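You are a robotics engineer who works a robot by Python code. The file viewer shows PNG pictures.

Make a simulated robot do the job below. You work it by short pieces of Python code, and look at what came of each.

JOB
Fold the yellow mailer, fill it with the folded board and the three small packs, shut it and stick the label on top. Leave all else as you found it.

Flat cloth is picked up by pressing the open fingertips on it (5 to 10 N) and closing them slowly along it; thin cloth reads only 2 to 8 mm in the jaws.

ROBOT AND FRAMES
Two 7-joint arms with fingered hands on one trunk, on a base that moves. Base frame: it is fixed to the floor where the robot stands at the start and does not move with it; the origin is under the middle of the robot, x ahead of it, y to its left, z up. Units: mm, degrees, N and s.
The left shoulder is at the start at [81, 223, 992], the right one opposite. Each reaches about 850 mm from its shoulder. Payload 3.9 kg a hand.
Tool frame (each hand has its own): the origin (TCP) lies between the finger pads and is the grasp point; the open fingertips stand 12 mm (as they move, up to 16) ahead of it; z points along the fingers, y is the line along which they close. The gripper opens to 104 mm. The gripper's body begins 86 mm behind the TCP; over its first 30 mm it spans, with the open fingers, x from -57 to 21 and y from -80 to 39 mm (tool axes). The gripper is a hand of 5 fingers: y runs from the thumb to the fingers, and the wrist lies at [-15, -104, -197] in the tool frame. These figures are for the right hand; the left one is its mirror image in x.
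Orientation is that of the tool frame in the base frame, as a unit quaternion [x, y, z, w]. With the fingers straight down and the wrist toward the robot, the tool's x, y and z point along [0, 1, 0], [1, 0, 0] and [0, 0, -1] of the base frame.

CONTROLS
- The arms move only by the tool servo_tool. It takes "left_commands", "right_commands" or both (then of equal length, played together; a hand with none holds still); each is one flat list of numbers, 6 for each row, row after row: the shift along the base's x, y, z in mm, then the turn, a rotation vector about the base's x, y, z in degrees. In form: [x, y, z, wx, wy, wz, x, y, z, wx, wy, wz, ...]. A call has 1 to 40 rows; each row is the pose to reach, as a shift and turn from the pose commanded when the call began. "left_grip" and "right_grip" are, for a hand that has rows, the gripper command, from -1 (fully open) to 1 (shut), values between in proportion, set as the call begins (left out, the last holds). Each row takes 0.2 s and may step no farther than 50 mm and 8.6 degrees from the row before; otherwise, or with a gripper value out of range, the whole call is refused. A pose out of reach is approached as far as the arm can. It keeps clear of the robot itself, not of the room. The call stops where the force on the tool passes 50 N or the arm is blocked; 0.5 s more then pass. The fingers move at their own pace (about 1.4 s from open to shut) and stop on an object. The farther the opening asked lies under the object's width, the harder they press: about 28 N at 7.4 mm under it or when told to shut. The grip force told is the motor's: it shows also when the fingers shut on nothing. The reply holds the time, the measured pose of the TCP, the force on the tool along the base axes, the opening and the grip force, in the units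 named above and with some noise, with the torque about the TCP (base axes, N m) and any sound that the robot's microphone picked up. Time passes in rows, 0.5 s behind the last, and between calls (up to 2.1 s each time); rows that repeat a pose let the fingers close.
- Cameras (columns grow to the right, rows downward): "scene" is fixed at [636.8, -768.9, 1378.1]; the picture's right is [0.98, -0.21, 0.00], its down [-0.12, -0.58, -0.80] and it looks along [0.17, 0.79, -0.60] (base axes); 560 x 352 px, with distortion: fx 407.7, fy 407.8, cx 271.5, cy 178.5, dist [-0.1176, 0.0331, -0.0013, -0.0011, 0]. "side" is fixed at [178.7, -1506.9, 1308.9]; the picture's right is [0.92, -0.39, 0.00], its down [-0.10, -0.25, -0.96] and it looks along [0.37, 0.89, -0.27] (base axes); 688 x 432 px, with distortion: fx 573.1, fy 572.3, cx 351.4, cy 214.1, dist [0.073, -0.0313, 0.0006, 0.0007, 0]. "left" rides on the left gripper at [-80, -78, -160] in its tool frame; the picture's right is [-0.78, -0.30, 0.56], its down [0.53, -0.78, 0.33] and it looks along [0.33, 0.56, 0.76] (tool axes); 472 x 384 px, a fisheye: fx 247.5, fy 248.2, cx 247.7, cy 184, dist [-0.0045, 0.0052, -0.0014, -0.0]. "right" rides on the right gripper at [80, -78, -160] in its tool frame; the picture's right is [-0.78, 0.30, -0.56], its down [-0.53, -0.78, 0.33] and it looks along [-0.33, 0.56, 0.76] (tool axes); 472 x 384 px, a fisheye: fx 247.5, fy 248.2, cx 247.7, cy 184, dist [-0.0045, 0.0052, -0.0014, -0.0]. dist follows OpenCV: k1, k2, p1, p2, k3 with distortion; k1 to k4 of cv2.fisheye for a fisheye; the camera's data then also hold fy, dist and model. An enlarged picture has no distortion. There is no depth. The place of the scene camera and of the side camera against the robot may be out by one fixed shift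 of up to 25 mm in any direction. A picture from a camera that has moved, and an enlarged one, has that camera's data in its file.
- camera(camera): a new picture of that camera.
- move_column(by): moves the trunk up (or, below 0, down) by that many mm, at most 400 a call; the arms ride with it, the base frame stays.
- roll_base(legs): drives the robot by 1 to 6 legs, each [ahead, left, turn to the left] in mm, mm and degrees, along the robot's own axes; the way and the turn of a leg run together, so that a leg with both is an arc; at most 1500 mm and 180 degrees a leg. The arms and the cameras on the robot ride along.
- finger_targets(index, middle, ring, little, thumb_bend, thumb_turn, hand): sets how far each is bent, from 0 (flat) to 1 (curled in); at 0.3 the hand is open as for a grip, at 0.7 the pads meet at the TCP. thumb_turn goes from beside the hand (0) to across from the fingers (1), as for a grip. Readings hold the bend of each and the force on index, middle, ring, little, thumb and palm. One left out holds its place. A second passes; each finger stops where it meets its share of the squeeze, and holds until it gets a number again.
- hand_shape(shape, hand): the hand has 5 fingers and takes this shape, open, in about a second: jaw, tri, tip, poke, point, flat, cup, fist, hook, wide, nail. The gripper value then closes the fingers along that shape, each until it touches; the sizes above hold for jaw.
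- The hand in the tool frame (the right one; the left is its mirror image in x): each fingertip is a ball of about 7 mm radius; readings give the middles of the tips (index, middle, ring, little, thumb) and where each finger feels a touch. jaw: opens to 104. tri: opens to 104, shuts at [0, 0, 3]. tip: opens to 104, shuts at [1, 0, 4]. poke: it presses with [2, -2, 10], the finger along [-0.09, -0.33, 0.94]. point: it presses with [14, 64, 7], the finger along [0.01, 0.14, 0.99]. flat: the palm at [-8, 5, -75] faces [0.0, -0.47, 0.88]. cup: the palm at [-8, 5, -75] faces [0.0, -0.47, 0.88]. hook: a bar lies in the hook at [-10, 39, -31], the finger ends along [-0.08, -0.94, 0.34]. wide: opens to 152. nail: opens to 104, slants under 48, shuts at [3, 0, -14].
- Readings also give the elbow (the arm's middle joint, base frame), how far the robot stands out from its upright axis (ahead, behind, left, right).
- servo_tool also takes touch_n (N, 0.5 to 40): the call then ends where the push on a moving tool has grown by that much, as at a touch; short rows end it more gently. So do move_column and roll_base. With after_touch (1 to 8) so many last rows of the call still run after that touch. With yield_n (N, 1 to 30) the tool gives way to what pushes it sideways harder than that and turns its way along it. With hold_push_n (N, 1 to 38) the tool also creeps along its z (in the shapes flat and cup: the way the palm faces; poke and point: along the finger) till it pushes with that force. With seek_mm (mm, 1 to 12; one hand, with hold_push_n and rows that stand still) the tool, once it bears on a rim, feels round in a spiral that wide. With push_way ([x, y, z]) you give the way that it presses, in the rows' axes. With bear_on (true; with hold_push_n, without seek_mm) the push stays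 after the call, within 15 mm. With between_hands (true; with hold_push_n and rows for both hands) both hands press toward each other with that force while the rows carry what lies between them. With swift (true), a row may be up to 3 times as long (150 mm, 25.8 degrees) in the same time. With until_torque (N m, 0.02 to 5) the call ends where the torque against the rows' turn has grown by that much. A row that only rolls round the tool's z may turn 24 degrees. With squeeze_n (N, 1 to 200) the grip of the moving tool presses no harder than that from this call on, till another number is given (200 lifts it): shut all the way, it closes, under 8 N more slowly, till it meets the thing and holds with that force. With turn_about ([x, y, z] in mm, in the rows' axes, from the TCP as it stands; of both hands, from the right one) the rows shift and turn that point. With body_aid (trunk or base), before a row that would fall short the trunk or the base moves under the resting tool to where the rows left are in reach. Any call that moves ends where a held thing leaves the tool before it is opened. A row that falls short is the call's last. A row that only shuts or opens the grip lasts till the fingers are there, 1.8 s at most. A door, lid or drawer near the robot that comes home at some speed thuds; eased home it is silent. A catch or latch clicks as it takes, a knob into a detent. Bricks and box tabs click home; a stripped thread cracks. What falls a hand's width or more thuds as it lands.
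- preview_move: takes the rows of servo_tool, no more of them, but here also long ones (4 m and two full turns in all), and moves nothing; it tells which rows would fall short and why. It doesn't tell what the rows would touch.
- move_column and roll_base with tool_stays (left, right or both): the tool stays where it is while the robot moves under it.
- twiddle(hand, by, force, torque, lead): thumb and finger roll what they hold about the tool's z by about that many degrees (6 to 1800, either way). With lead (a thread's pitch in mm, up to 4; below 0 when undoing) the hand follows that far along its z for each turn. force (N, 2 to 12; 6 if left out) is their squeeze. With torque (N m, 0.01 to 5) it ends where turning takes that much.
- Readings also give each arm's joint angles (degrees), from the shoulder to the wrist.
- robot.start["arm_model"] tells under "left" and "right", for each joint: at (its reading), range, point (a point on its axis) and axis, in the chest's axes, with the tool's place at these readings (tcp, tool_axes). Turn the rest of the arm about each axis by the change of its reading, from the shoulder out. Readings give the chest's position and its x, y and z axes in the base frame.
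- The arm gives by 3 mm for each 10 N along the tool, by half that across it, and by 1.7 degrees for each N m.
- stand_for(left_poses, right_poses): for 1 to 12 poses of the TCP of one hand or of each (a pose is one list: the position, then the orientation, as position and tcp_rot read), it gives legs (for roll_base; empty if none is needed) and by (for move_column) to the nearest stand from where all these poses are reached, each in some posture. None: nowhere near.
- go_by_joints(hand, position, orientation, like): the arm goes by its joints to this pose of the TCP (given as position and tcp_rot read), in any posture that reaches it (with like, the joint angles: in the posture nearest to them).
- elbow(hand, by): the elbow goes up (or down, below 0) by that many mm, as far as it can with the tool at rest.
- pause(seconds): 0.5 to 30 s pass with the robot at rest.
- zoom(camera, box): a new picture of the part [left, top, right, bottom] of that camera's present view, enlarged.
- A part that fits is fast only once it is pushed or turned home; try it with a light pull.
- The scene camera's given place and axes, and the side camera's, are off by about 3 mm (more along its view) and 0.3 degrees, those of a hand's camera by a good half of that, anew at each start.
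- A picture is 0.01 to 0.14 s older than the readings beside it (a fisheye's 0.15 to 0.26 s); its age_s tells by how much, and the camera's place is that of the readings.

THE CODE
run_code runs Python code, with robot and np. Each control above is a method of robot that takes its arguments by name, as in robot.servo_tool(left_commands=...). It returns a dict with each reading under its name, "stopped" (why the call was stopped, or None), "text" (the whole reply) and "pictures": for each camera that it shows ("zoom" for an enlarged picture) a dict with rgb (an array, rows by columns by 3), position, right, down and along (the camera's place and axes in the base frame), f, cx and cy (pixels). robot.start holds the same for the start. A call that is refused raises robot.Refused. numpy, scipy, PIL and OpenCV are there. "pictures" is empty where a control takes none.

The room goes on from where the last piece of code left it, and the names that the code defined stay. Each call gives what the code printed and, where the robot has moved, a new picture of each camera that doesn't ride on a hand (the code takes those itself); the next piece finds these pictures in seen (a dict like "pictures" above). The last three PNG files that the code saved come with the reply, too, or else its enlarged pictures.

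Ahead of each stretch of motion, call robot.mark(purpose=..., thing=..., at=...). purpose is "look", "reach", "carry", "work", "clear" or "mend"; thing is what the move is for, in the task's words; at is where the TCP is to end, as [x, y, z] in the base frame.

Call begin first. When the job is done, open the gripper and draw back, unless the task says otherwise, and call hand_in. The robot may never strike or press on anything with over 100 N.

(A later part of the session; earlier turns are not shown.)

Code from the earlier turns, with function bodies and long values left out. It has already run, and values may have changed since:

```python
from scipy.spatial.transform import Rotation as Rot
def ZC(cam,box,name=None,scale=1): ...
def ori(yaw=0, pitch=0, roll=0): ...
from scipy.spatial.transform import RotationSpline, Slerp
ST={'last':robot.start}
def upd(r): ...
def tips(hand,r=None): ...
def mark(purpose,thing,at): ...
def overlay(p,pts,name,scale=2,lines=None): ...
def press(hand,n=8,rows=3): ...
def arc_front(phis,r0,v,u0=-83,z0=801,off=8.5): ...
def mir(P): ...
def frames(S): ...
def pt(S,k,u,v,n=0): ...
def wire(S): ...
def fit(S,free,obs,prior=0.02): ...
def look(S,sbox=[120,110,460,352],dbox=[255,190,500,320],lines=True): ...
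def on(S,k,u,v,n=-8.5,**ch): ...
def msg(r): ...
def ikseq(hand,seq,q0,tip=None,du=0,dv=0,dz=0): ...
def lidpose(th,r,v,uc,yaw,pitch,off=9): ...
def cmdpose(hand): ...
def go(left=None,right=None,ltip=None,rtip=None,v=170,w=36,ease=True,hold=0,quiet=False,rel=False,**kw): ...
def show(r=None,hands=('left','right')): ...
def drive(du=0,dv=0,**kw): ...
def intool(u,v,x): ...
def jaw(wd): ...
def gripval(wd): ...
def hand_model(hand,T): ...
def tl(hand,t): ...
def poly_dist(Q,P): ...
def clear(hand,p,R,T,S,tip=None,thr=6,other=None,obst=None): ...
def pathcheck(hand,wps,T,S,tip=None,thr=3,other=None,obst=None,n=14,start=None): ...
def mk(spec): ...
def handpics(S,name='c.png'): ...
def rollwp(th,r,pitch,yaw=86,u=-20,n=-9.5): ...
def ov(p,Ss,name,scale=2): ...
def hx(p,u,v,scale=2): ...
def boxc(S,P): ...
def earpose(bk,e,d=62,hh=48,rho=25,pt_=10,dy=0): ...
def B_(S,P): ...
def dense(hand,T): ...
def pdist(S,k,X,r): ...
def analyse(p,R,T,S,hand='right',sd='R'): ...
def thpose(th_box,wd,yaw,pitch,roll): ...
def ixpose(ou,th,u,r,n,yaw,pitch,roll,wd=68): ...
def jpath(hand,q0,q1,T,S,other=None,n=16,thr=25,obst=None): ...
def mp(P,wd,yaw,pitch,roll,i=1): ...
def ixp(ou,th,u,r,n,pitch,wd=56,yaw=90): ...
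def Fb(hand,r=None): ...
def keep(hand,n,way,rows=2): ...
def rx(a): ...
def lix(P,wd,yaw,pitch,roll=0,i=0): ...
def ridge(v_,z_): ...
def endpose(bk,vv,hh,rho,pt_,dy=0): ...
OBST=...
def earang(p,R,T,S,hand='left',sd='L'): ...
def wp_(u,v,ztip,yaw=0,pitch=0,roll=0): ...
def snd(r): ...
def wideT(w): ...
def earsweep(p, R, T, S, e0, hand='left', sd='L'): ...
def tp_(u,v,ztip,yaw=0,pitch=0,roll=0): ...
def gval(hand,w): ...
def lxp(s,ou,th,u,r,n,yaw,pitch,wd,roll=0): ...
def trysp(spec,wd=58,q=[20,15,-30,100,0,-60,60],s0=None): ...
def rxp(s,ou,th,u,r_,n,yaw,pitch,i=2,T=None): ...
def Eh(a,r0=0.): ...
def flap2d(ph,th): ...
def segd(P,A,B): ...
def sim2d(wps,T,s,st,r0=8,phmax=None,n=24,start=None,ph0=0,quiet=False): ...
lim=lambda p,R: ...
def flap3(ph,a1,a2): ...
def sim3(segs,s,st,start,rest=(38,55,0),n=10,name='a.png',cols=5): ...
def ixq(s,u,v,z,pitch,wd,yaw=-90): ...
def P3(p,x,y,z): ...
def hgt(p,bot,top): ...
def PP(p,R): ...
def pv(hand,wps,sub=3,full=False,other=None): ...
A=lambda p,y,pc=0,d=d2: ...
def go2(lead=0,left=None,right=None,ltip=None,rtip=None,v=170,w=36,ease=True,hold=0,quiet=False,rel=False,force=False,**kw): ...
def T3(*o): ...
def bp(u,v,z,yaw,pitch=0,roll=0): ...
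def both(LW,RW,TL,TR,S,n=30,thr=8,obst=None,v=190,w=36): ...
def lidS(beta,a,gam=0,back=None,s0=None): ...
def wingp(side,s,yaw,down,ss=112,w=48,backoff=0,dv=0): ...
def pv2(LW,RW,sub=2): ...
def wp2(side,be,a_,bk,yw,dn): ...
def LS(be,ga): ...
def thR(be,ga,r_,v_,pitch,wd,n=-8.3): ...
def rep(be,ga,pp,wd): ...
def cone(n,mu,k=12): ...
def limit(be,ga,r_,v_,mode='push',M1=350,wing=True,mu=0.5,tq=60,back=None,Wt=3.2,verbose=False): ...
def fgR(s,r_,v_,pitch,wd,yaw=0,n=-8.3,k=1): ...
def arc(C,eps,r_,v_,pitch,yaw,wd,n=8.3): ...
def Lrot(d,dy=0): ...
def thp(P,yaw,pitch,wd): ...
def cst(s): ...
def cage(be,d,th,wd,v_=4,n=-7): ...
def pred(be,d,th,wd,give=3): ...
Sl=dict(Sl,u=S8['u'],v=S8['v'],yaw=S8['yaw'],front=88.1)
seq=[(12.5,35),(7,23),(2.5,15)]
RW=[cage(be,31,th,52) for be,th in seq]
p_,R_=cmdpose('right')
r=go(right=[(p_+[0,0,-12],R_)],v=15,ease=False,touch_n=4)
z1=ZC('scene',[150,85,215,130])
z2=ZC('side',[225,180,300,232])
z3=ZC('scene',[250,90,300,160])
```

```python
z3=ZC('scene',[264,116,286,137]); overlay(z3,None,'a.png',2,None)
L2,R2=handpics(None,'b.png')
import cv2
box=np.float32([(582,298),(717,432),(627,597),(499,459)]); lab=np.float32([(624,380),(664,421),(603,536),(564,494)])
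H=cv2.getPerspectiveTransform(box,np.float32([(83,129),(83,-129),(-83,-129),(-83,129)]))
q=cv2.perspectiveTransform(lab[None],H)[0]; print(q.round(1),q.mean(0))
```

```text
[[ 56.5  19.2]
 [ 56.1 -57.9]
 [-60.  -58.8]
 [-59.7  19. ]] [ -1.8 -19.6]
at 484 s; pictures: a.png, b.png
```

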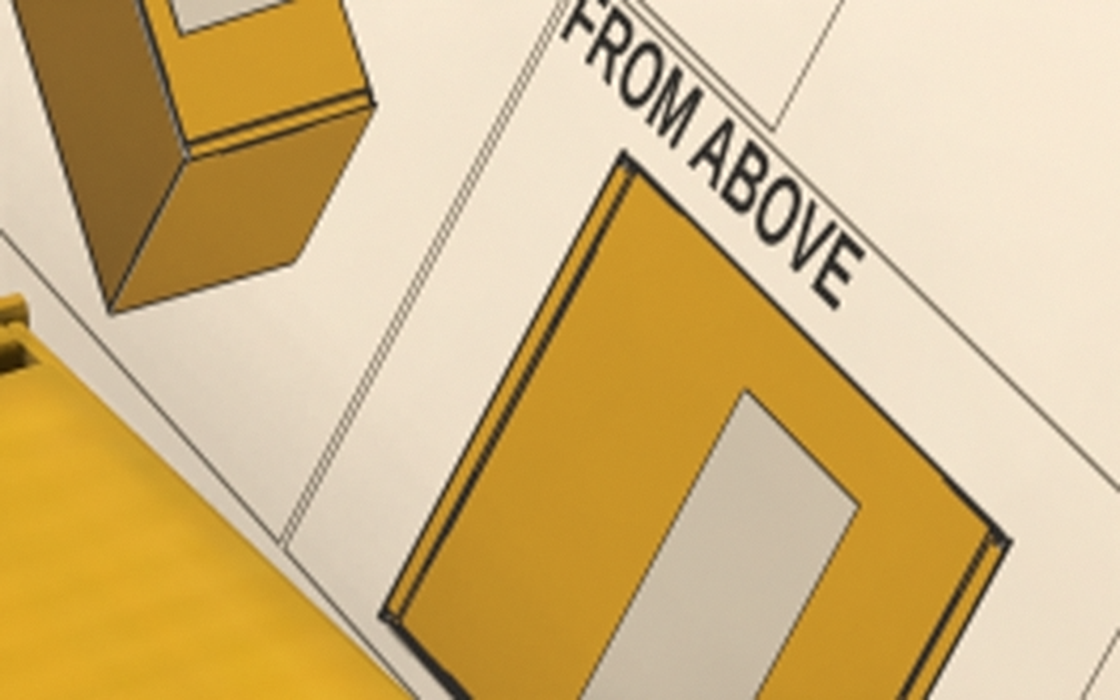

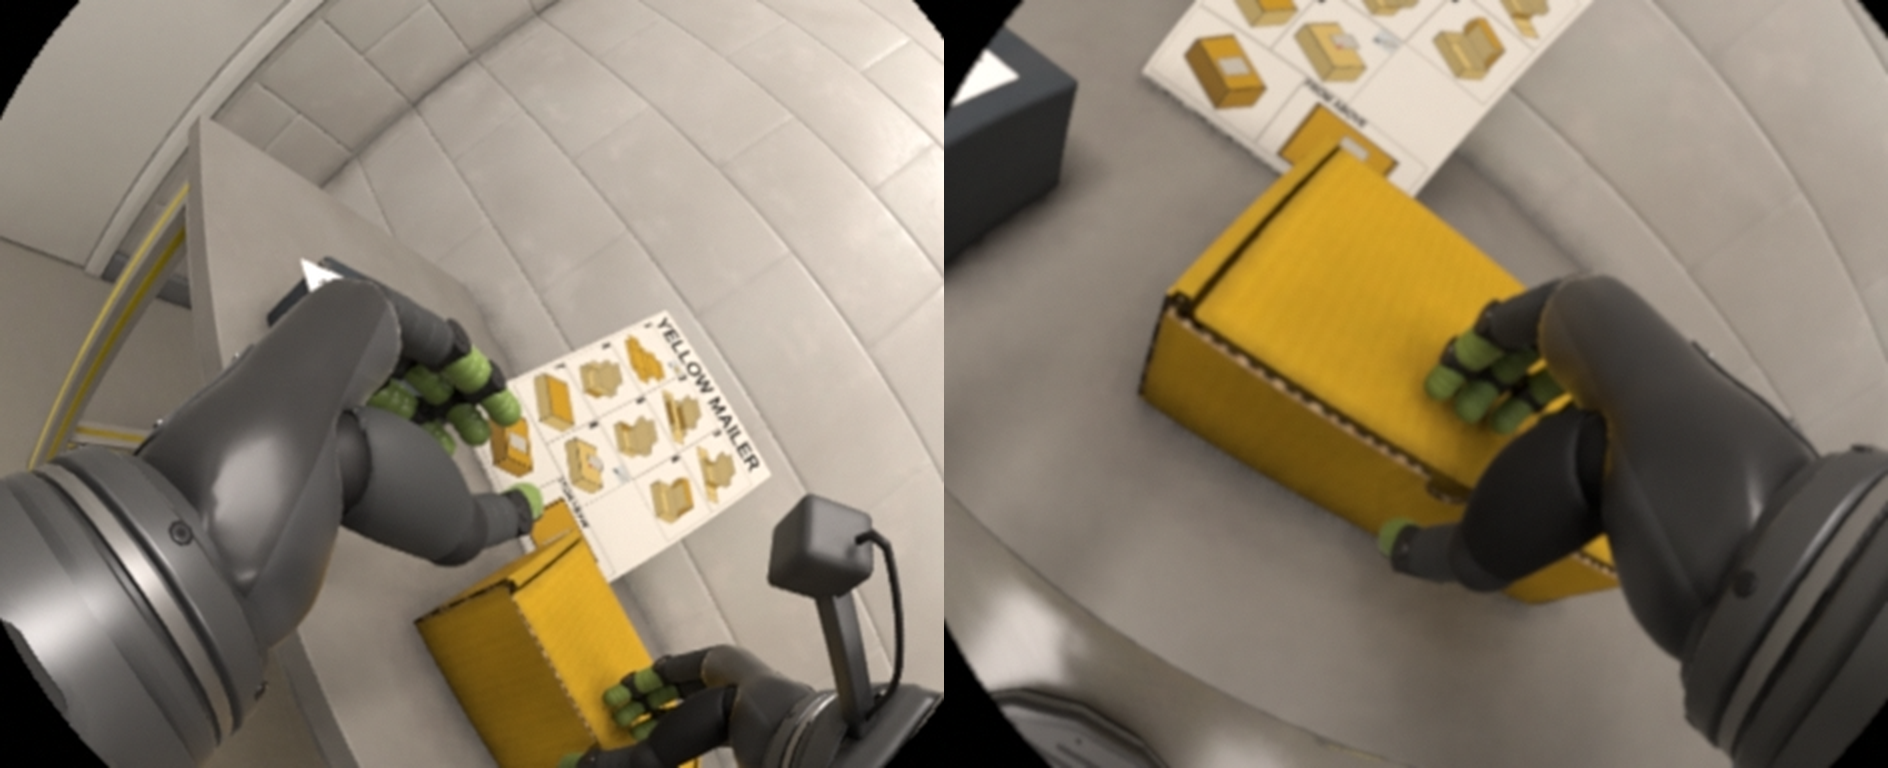

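```python
qL=np.array(ST['last']['left_joint angles']); qR=np.array(ST['last']['right_joint angles'])
for pit in (85,75,65):
    print('pitch',pit)
    seq=[(np.array([-150,380,930.]),ori(30,pit,-20)),(np.array([-160,456,885.]),ori(1,pit)),(np.array([-113,456,875.]),ori(1,pit)),(np.array([-115,456,920.]),ori(1,pit)),(np.array([-60,300,950.]),ori(3,pit)),(np.array([2,125,915.]),ori(6,pit))]
    ikseq('left',seq,qL)
for pit in (85,75,65):
    pv('left',[(np.array([-160,456,885.]),ori(1,pit)),(np.array([-113,456,875.]),ori(1,pit)),(np.array([-115,456,920.]),ori(1,pit)),(np.array([2,125,915.]),ori(6,pit))],sub=6)
```

```text
pitch 85
   [-150.  380.  930.] [ -12.   16.  -38.  105. -117.  -86.  121.] err 0.0 mg 28 [-547.  460.  888.]
   [-160.  456.  885.] [ -18.   49.  -40.  101. -118.  -79.  144.] err 0.0 mg 27 [-545.  623.  986.]
   [-113.  456.  875.] [  -5.   49.  -49.   95. -112.  -79.  145.] err 0.0 mg 27 [-499.  621.  977.]
   [-115.  456.  920.] [  -4.   56.  -51.  105. -106.  -79.  139.] err 0.0 mg 33 [-493.  646. 1007.]
   [-60. 300. 950.] [   9.   33.  -57.  105. -104.  -69.  114.] err 0.0 mg 38 [-437.  547.  923.]
   [  2. 125. 915.] [  26.    2.  -70.   70. -101.  -79.  112.] err 0.0 mg 25 [-345.  375.  909.]
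pitch 75
   [-150.  380.  930.] [ -15.   17.  -38.  114. -108.  -80.  114.] err 0.0 mg 29 [-564.  469.  894.]
   [-160.  456.  885.] [ -22.   55.  -38.  110. -108.  -71.  138.] err 0.0 mg 33 [-551.  643. 1011.]
   [-113.  456.  875.] [  -8.   55.  -47.  104. -103.  -71.  138.] err 0.0 mg 33 [-507.  641. 1000.]
   [-115.  456.  920.] [ -8.  61. -47. 114. -97. -72. 133.] err 0.0 mg 30 [-501.  662. 1030.]
   [-60. 300. 950.] [  4.  33. -50. 114. -93. -60. 104.] err 0.0 mg 30 [-461.  545.  919.]
   [  2. 125. 915.] [ 23.   3. -65.  80. -93. -72. 102.] err 0.0 mg 26 [-360.  381.  901.]
pitch 65
   [-150.  380.  930.] [-18.  18. -36. 123. -97. -74. 107.] err 0.0 mg 21 [-578.  475.  899.]
   [-160.  456.  885.] [-30.  56. -28. 119. -99. -60. 131.] err 0.0 mg 25 [-571.  648. 1027.]
   [-113.  456.  875.] [-16.  56. -37. 113. -93. -59. 131.] err 0.0 mg 31 [-528.  648. 1013.]
   [-115.  456.  920.] [-14.  64. -40. 122. -85. -63. 126.] err 0.0 mg 22 [-512.  672. 1049.]
   [-60. 300. 950.] [  1.  31. -44. 121. -77. -55.  88.] err 0.0 mg 22 [-474.  538.  914.]
   [  2. 125. 915.] [ 22.   3. -62.  88. -81. -68.  90.] err 0.0 mg 26 [-366.  383.  899.]
left 24 every row is in reach
left 24 every row is in reach
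left 24 every row is in reach
at 484 s; pictures: scene, side
```

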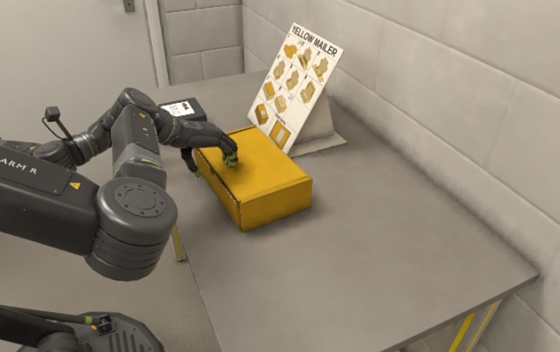

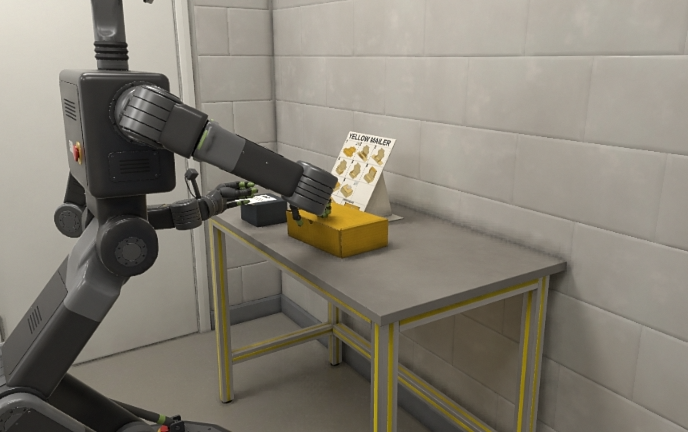

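```python
Sc=dict(LS(-1,92),front=86.5)
LW=[(np.array([-165,375,925.]),Slerp([0,1],Rot.from_matrix([cmdpose('left')[1],ori(1.3,82)]))(0.5).as_matrix()),(np.array([-170,435,888.]),Slerp([0,1],Rot.from_matrix([cmdpose('left')[1],ori(1.3,82)]))(0.9).as_matrix()),(np.array([-148,457,879.5]),ori(1.3,82))]
RW=[(np.array([-30,155,925.]),ori(12,12)),(np.array([30,105,955.]),ori(40,12)),(np.array([85,75,950.]),ori(68,12))]
pathcheck('left',LW,jaw(24),Sc,thr=8,obst=OBST); pathcheck('right',RW,jaw(52),Sc,thr=5,obst=OBST)
ikseq('right',RW+[(B_(Sl,(45,-20,88)),ori(68,12)),(B_(Sl,(-45,-20,88)),ori(50,12))],qR)
lpl=(B_(Sl,(-49,-24,108)),ori(Sl['yaw'],73))
print(lpl[0].round(),clear('left',*lpl,jaw(0),Sc,thr=12))
for P_ in (RW[-1][0],B_(Sl,(45,-20,88)),B_(Sl,(10,-20,88))): print(clear('right',P_,ori(68,12),jaw(0),None,other=('left',*lpl,jaw(0)),obst=OBST,thr=20))
pv2(LW,RW)
```

```text
left path: clear
right path: clear
   [-30. 155. 925.] [ 67.  25. -83. 112.  21. -80.  74.] err 0.0 mg 32 [-218. -188. 1079.]
   [ 30. 105. 955.] [ 65.  36. -69. 100.  53. -52.  23.] err 0.0 mg 44 [-245. -243. 1090.]
   [ 85.  75. 950.] [ 71.  29. -67.  67. 101. -55. -44.] err 0.0 mg 52 [-219. -212. 1108.]
   [ 94. 139. 889.] [ 64.  17. -62.  58.  91. -53. -47.] err 0.0 mg 40 [-210. -148. 1065.]
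   [  4. 130. 889.] [ 54.  32. -64.  97.  55. -48.   7.] err 0.0 mg 47 [-264. -226. 1036.]
[  0. 126. 909.] front/thumb2 3, lid/thumb2 7, tuck/thumb2 7


HAND thumb2/index2 23
every row is in reach
at 484 s; pictures: scene, side
```

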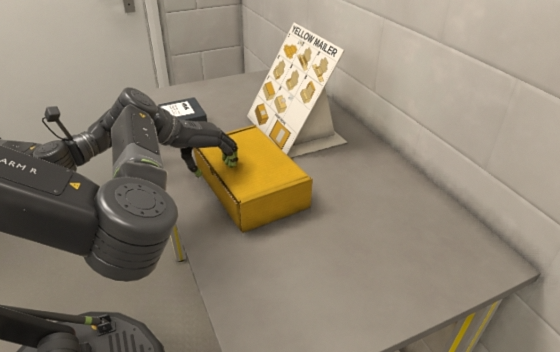

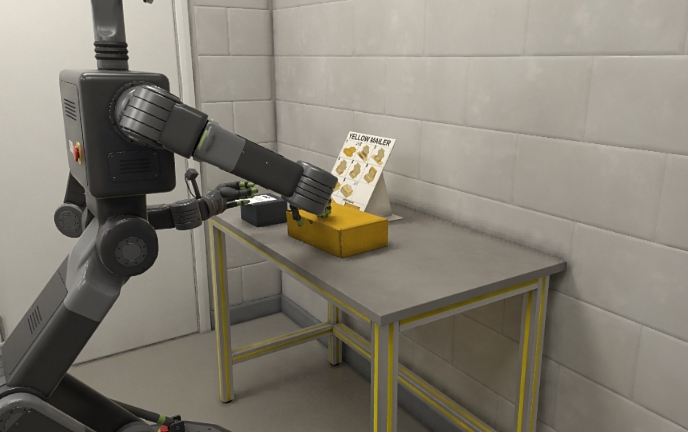

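```python
mark('reach','label',LW[-1][0])
r=go(left=LW,right=RW,v=150,w=38)
a=ZC('scene',[130,80,340,240]); overlay(a,None,'a.png',2,None); b=ZC('side',[205,175,305,240]); overlay(b,None,'b.png',2,None); L2,R2=handpics(None)
```

```text
t 487.5 stopped: None 
  left [-148.2  457.8  879.2] ypr [ 1.2 82.1  0.1] F [-0.6  0.8 -0.6] w 22.6 ff [0.1, 0.1, 0.0, 0.0, 0.1, 0.1] q [-21, 46, -32, 101, -120, -71, 146]
     tips [[-140, 451, 898], [-142, 469, 897], [-146, 485, 897], [-158, 499, 901], [-148, 458, 859]]
  right [ 83.4  76.5 950.9] ypr [68.  11.8  0.4] F [-0.2 -0.1 -0.3] w 51.7 ff [0.0, 0.1, 0.1, 0.0, 0.0, 0.1] q [75, 31, -76, 68, 108, -51, -45]
     tips [[90, 109, 954], [106, 103, 953], [121, 97, 958], [135, 89, 970], [71, 46, 942]]
at 488 s; pictures: scene, side, a.png, b.png, c.png
```

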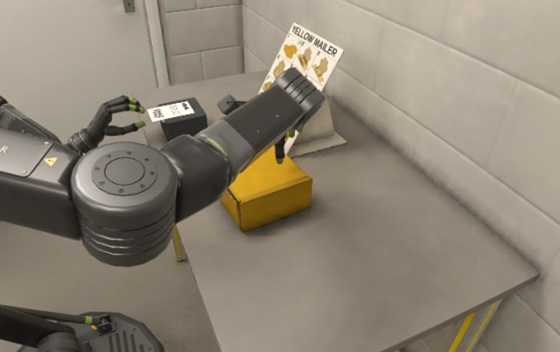

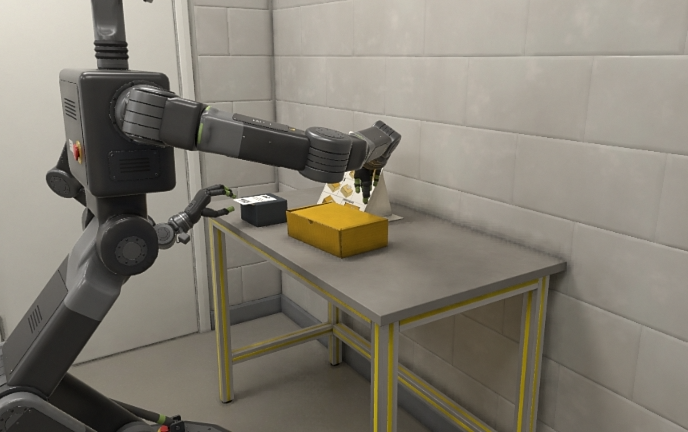

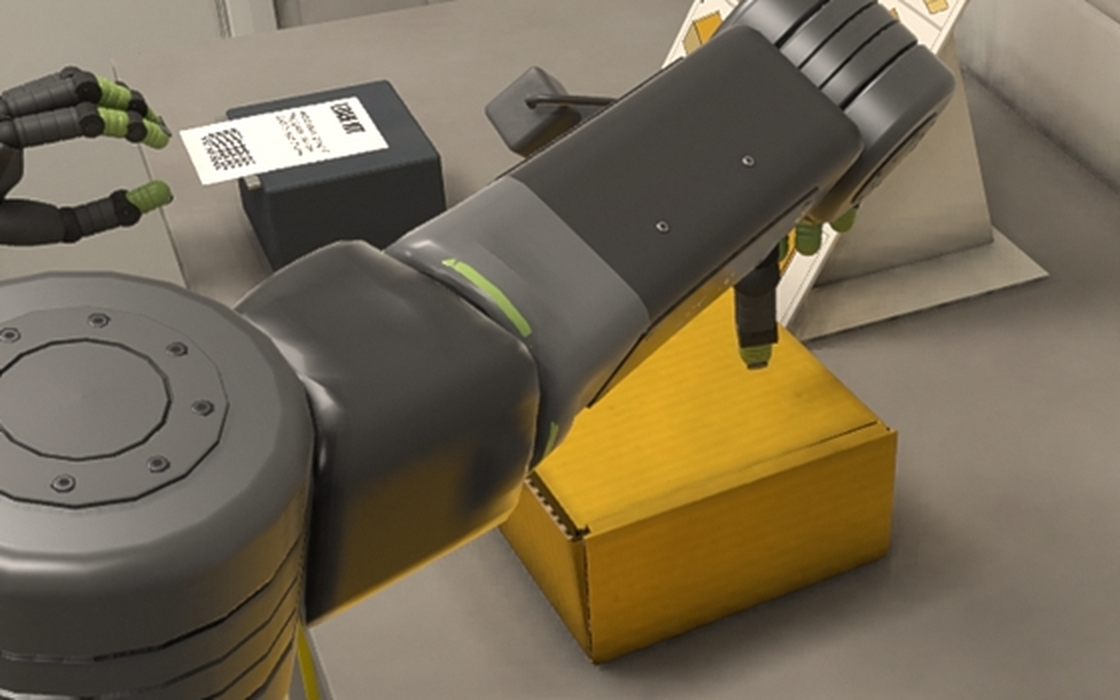

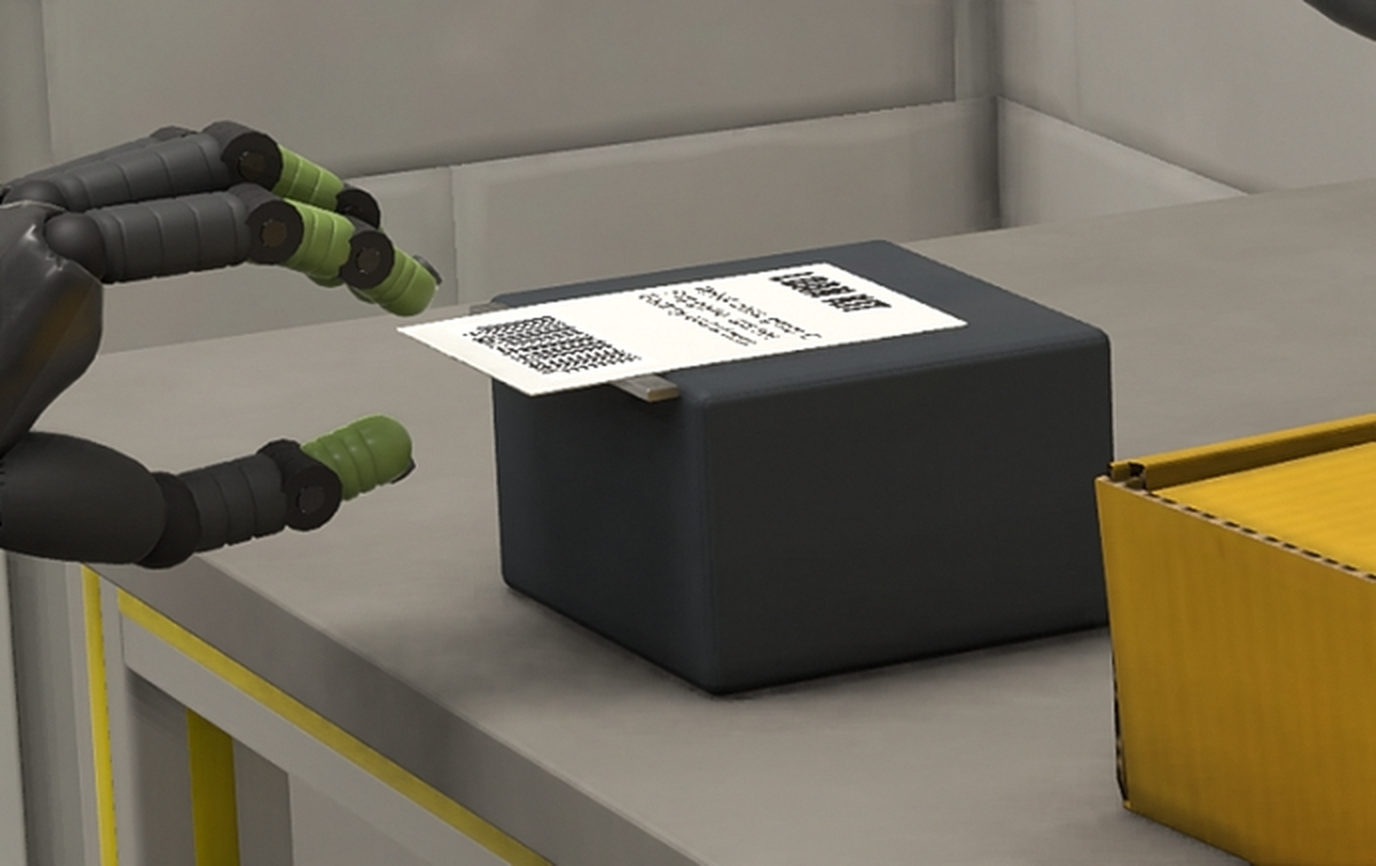

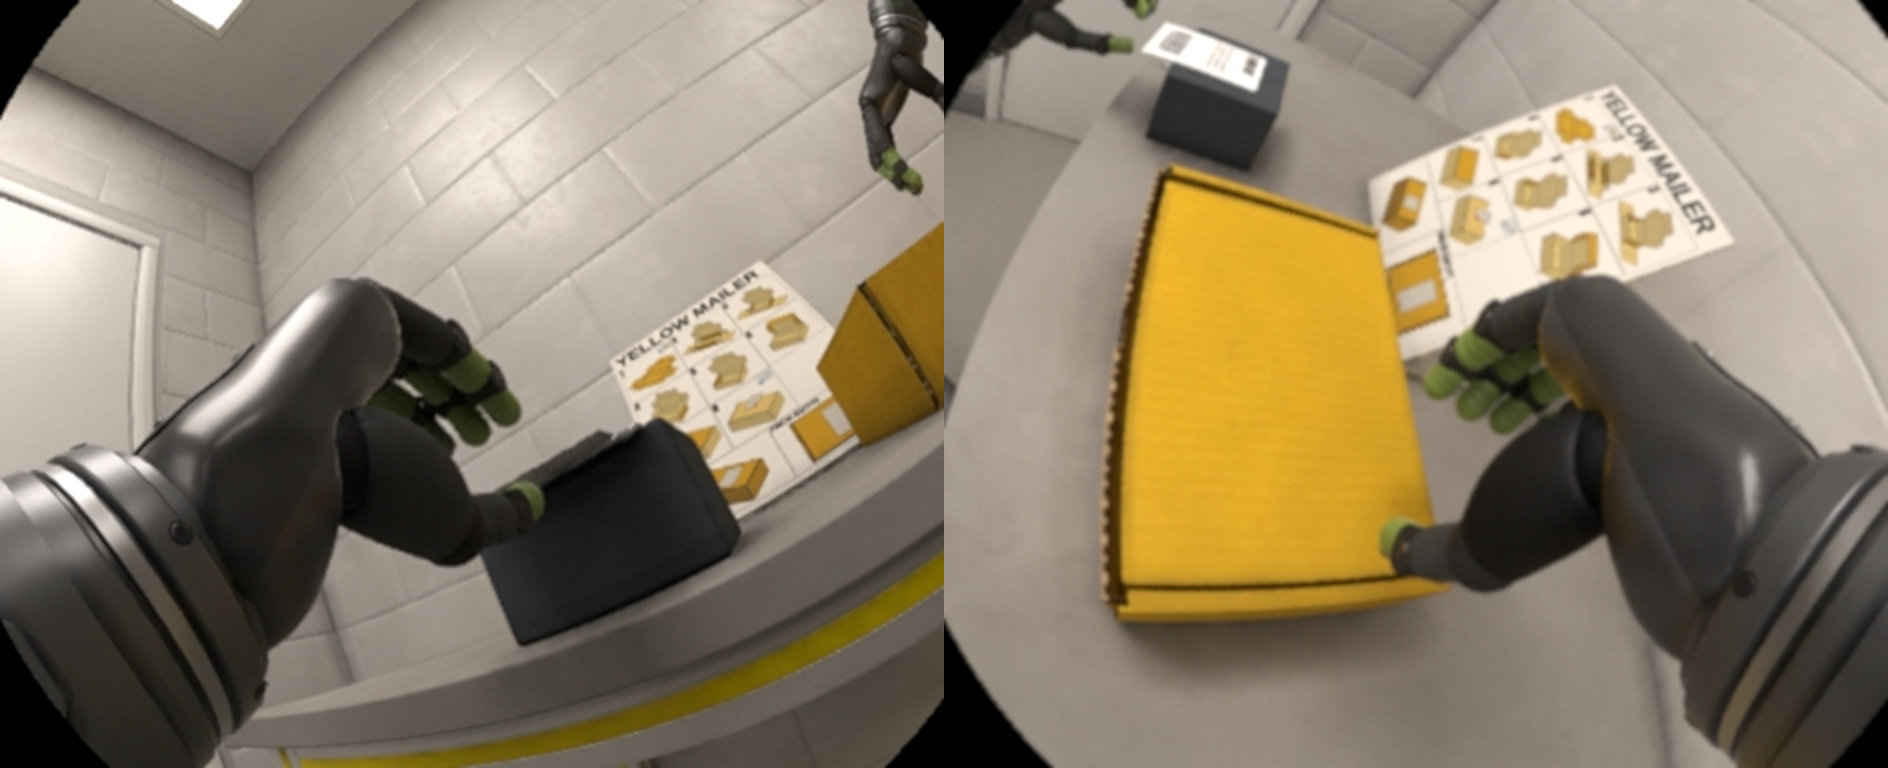

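```python
for nm,pa,pb in (('FL',(179,131),(397,328)),('FR',(203,184),(531,395)),('RR',(388,148),(967,324)),('RL',(356,97),(828,263)),('thumb',(156,194),(388,443)),('index',(155,135),(412,291))):
    print(nm,T3((a,*pa),(b,*pb)),P3(a,*pa,874.8).round(1))
print('left cam FR',P3(L2,602,431,874.8).round(1)); print(tips('left').round(1))
```

```text
FL (array([-123.5,  499.5,  874.5]), [0.6, 0.6]) [-123.8  500.   874.8]
FR (array([-121.4,  424.7,  873.9]), [0.6, 0.6]) [-121.8  424.   874.8]
RR (array([ -8.3, 425.5, 874.8]), [0.2, 0.2]) [ -8.2 425.2 874.8]
RL (array([ -9.6, 500.9, 875.3]), [0.6, 0.6]) [ -9.6 503.2 874.8]
thumb (array([-148. ,  447.5,  861.2]), [0.7, 0.7]) [-149.6  422.6  874.8]
index (array([-140.4,  449.2,  897.4]), [2.2, 2.2]) [-138.6  500.4  874.8]
left cam FR [-123.7  422.3  874.8]
[[-140.3  451.5  897.9]
 [-141.8  468.9  897.4]
 [-146.   485.5  897.5]
 [-158.1  499.2  901.5]
 [-147.9  457.9  859.5]]
at 488 s; pictures: none, as the robot has not moved
```

```python
LW=[(np.array([-114,459,876.5]),ori(1.2,82))]
mark('reach','label',LW[-1][0])
r=go(left=LW,right=[cmdpose('right')],v=70,right_grip=gval('right',3))
r=upd(robot.servo_tool(left_commands=[0.]*6,left_grip=1,squeeze_n=8)); show(r,['left']); print(r['left_fingertips'],r['left_grip_force'])
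a=ZC('scene',[125,85,215,140]); overlay(a,None,'a.png',2,None); b=ZC('side',[205,175,305,240]); overlay(b,None,'b.png',2,None); L2,R2=handpics(None)
```

```text
t 488.8 stopped: None 
  left [-113.4  458.3  875.9] ypr [ 1.2 82.1  0.1] F [-0.1  0.3  0.6] w 22.6 ff [0.0, 0.1, 0.1, 0.0, 0.1, 0.1] q [-16, 44, -32, 98, -119, -68, 147]
     tips [[-105, 452, 895], [-107, 469, 894], [-111, 486, 894], [-123, 500, 898], [-113, 458, 856]]
  right [ 83.7  76.4 950.9] ypr [68.  11.8  0.4] F [-0.5  0.2  0.4] w 15.7 ff [0.1, 0.0, 0.1, 0.1, 0.0, 0.0] q [75, 31, -76, 68, 108, -51, -45]
     tips [[83, 90, 949], [99, 87, 950], [116, 81, 954], [128, 74, 965], [76, 60, 945]]
t 490.3 stopped: None 
  left [-113.   458.1  876.7] ypr [ 1.2 82.2  0.2] F [-0.5  0.   0.2] w 0.1 ff [5.4, 0.0, 3.1, 0.0, 3.0, 0.1] q [-16, 44, -32, 98, -119, -68, 147]
     tips [[-108, 451, 879], [-110, 469, 882], [-112, 486, 880], [-125, 499, 881], [-111, 458, 869]]
[[-6.7, 2.5, 4.3], [10.4, 6.1, 2.9], [27.9, 3.2, 0.7], [41.5, 2.1, -11.8], [0.3, -7.8, 2.9]] 8.0
at 490 s; pictures: scene, side, a.png, b.png, c.png
```

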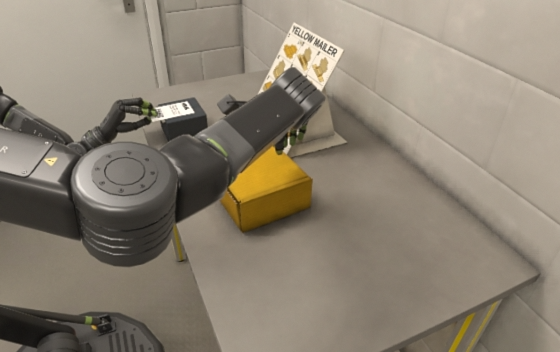

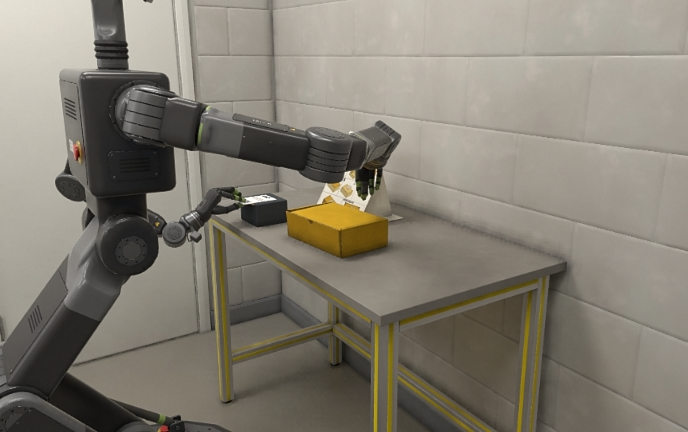

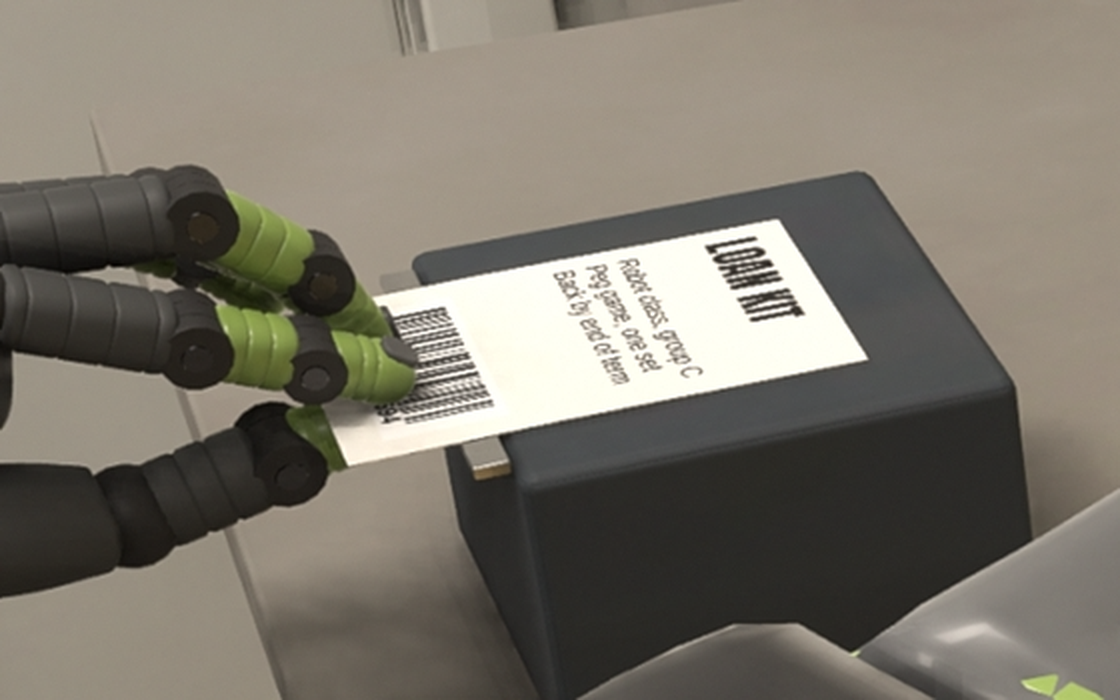

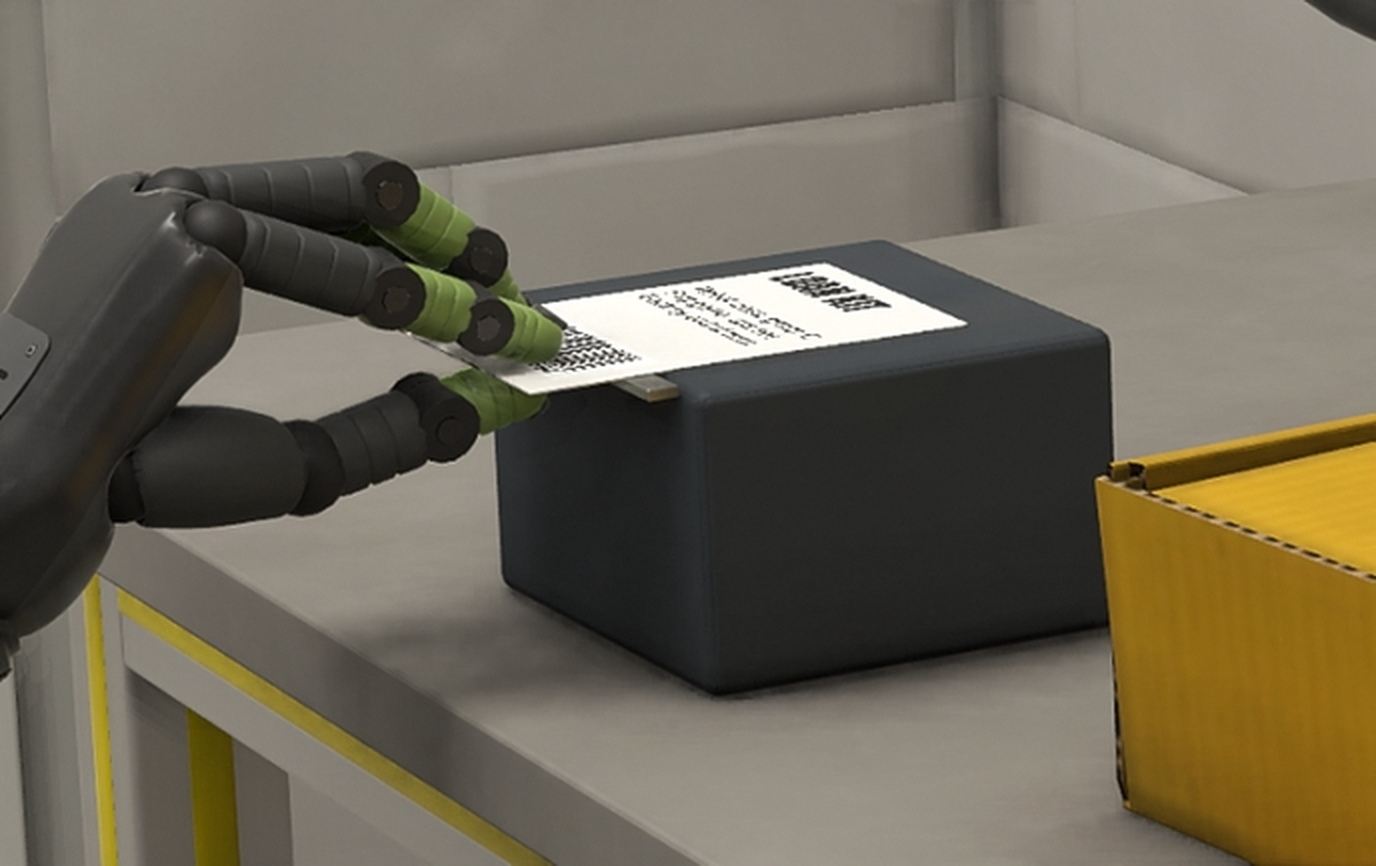

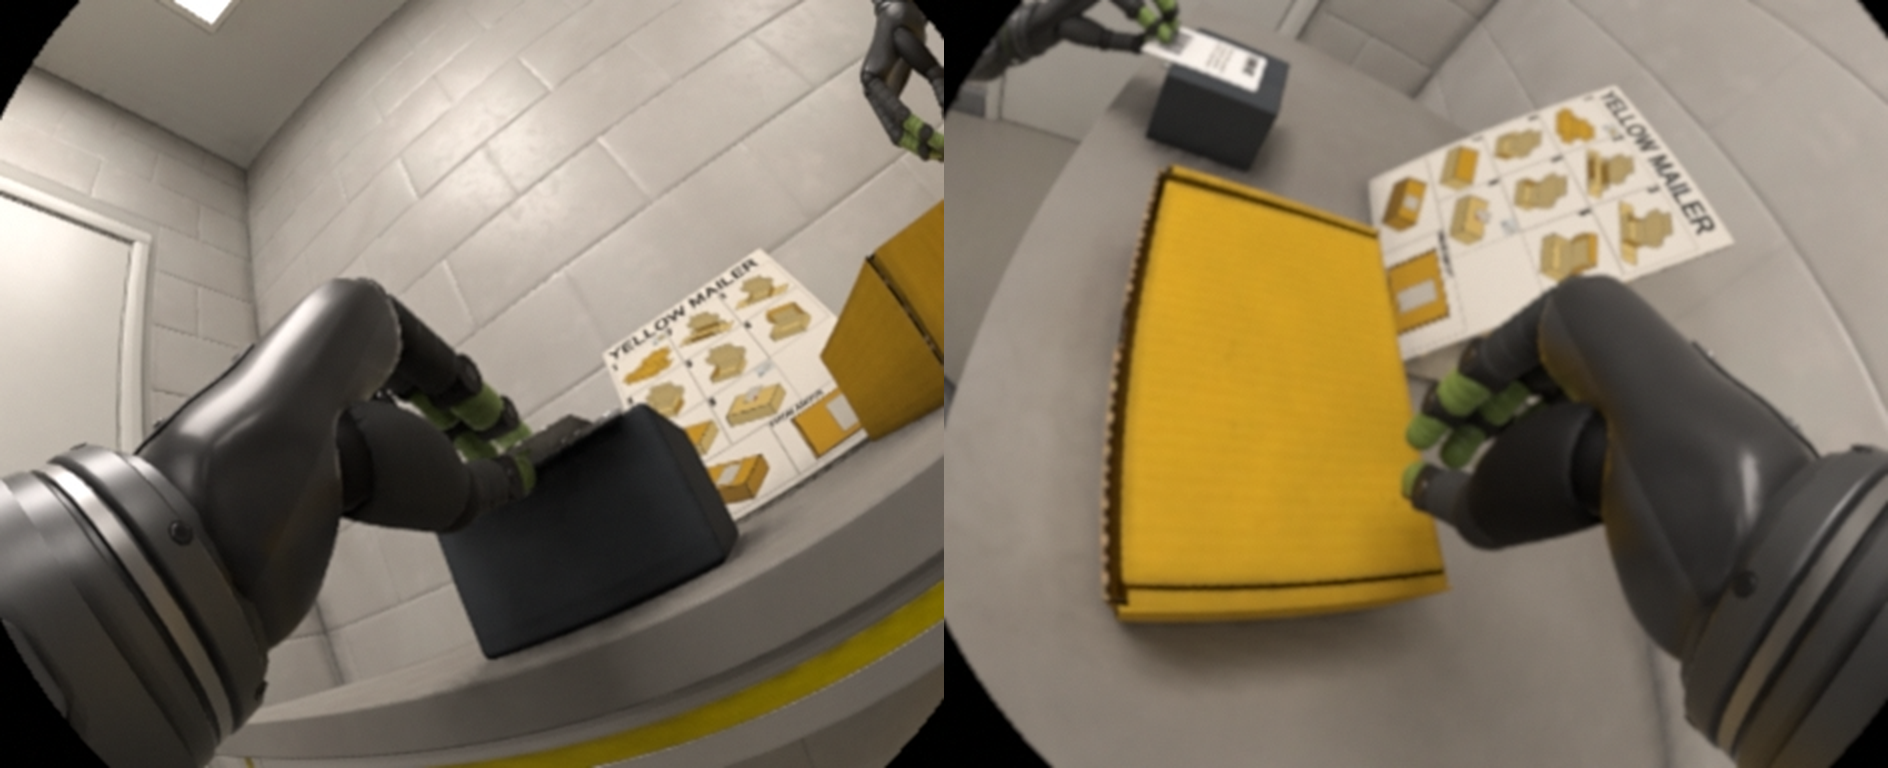

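```python
p_,R_=cmdpose('left')
LW=[(p_+[-3,0,14],R_),(p_+[-6,-4,40],R_)]
mark('carry','label',LW[-1][0])
r=go(left=LW,v=45); print(r['left_fingertips'])
a=ZC('scene',[125,75,215,130]); overlay(a,None,'a.png',2,None); b=ZC('side',[205,170,305,235]); overlay(b,None,'b.png',2,None); L2,R2=handpics(None)
```

```text
t 492.0 stopped: None 
  left [-119.2  454.8  917.6] ypr [ 1.  82.1  0.2] F [-0.4  0.3 -0.3] w 0.1 ff [5.1, 2.1, 0.1, 0.1, 8.0, 0.0] q [-19, 48, -30, 107, -115, -65, 142]
     tips [[-115, 448, 919], [-116, 465, 923], [-121, 482, 918], [-131, 496, 921], [-117, 455, 911]]
[[-6.7, 2.5, 4.3], [10.4, 6.1, 2.9], [27.5, 0.1, -1.5], [41.5, 2.1, -11.8], [0.3, -6.5, 2.7]]
at 492 s; pictures: scene, side, a.png, b.png, c.png
```

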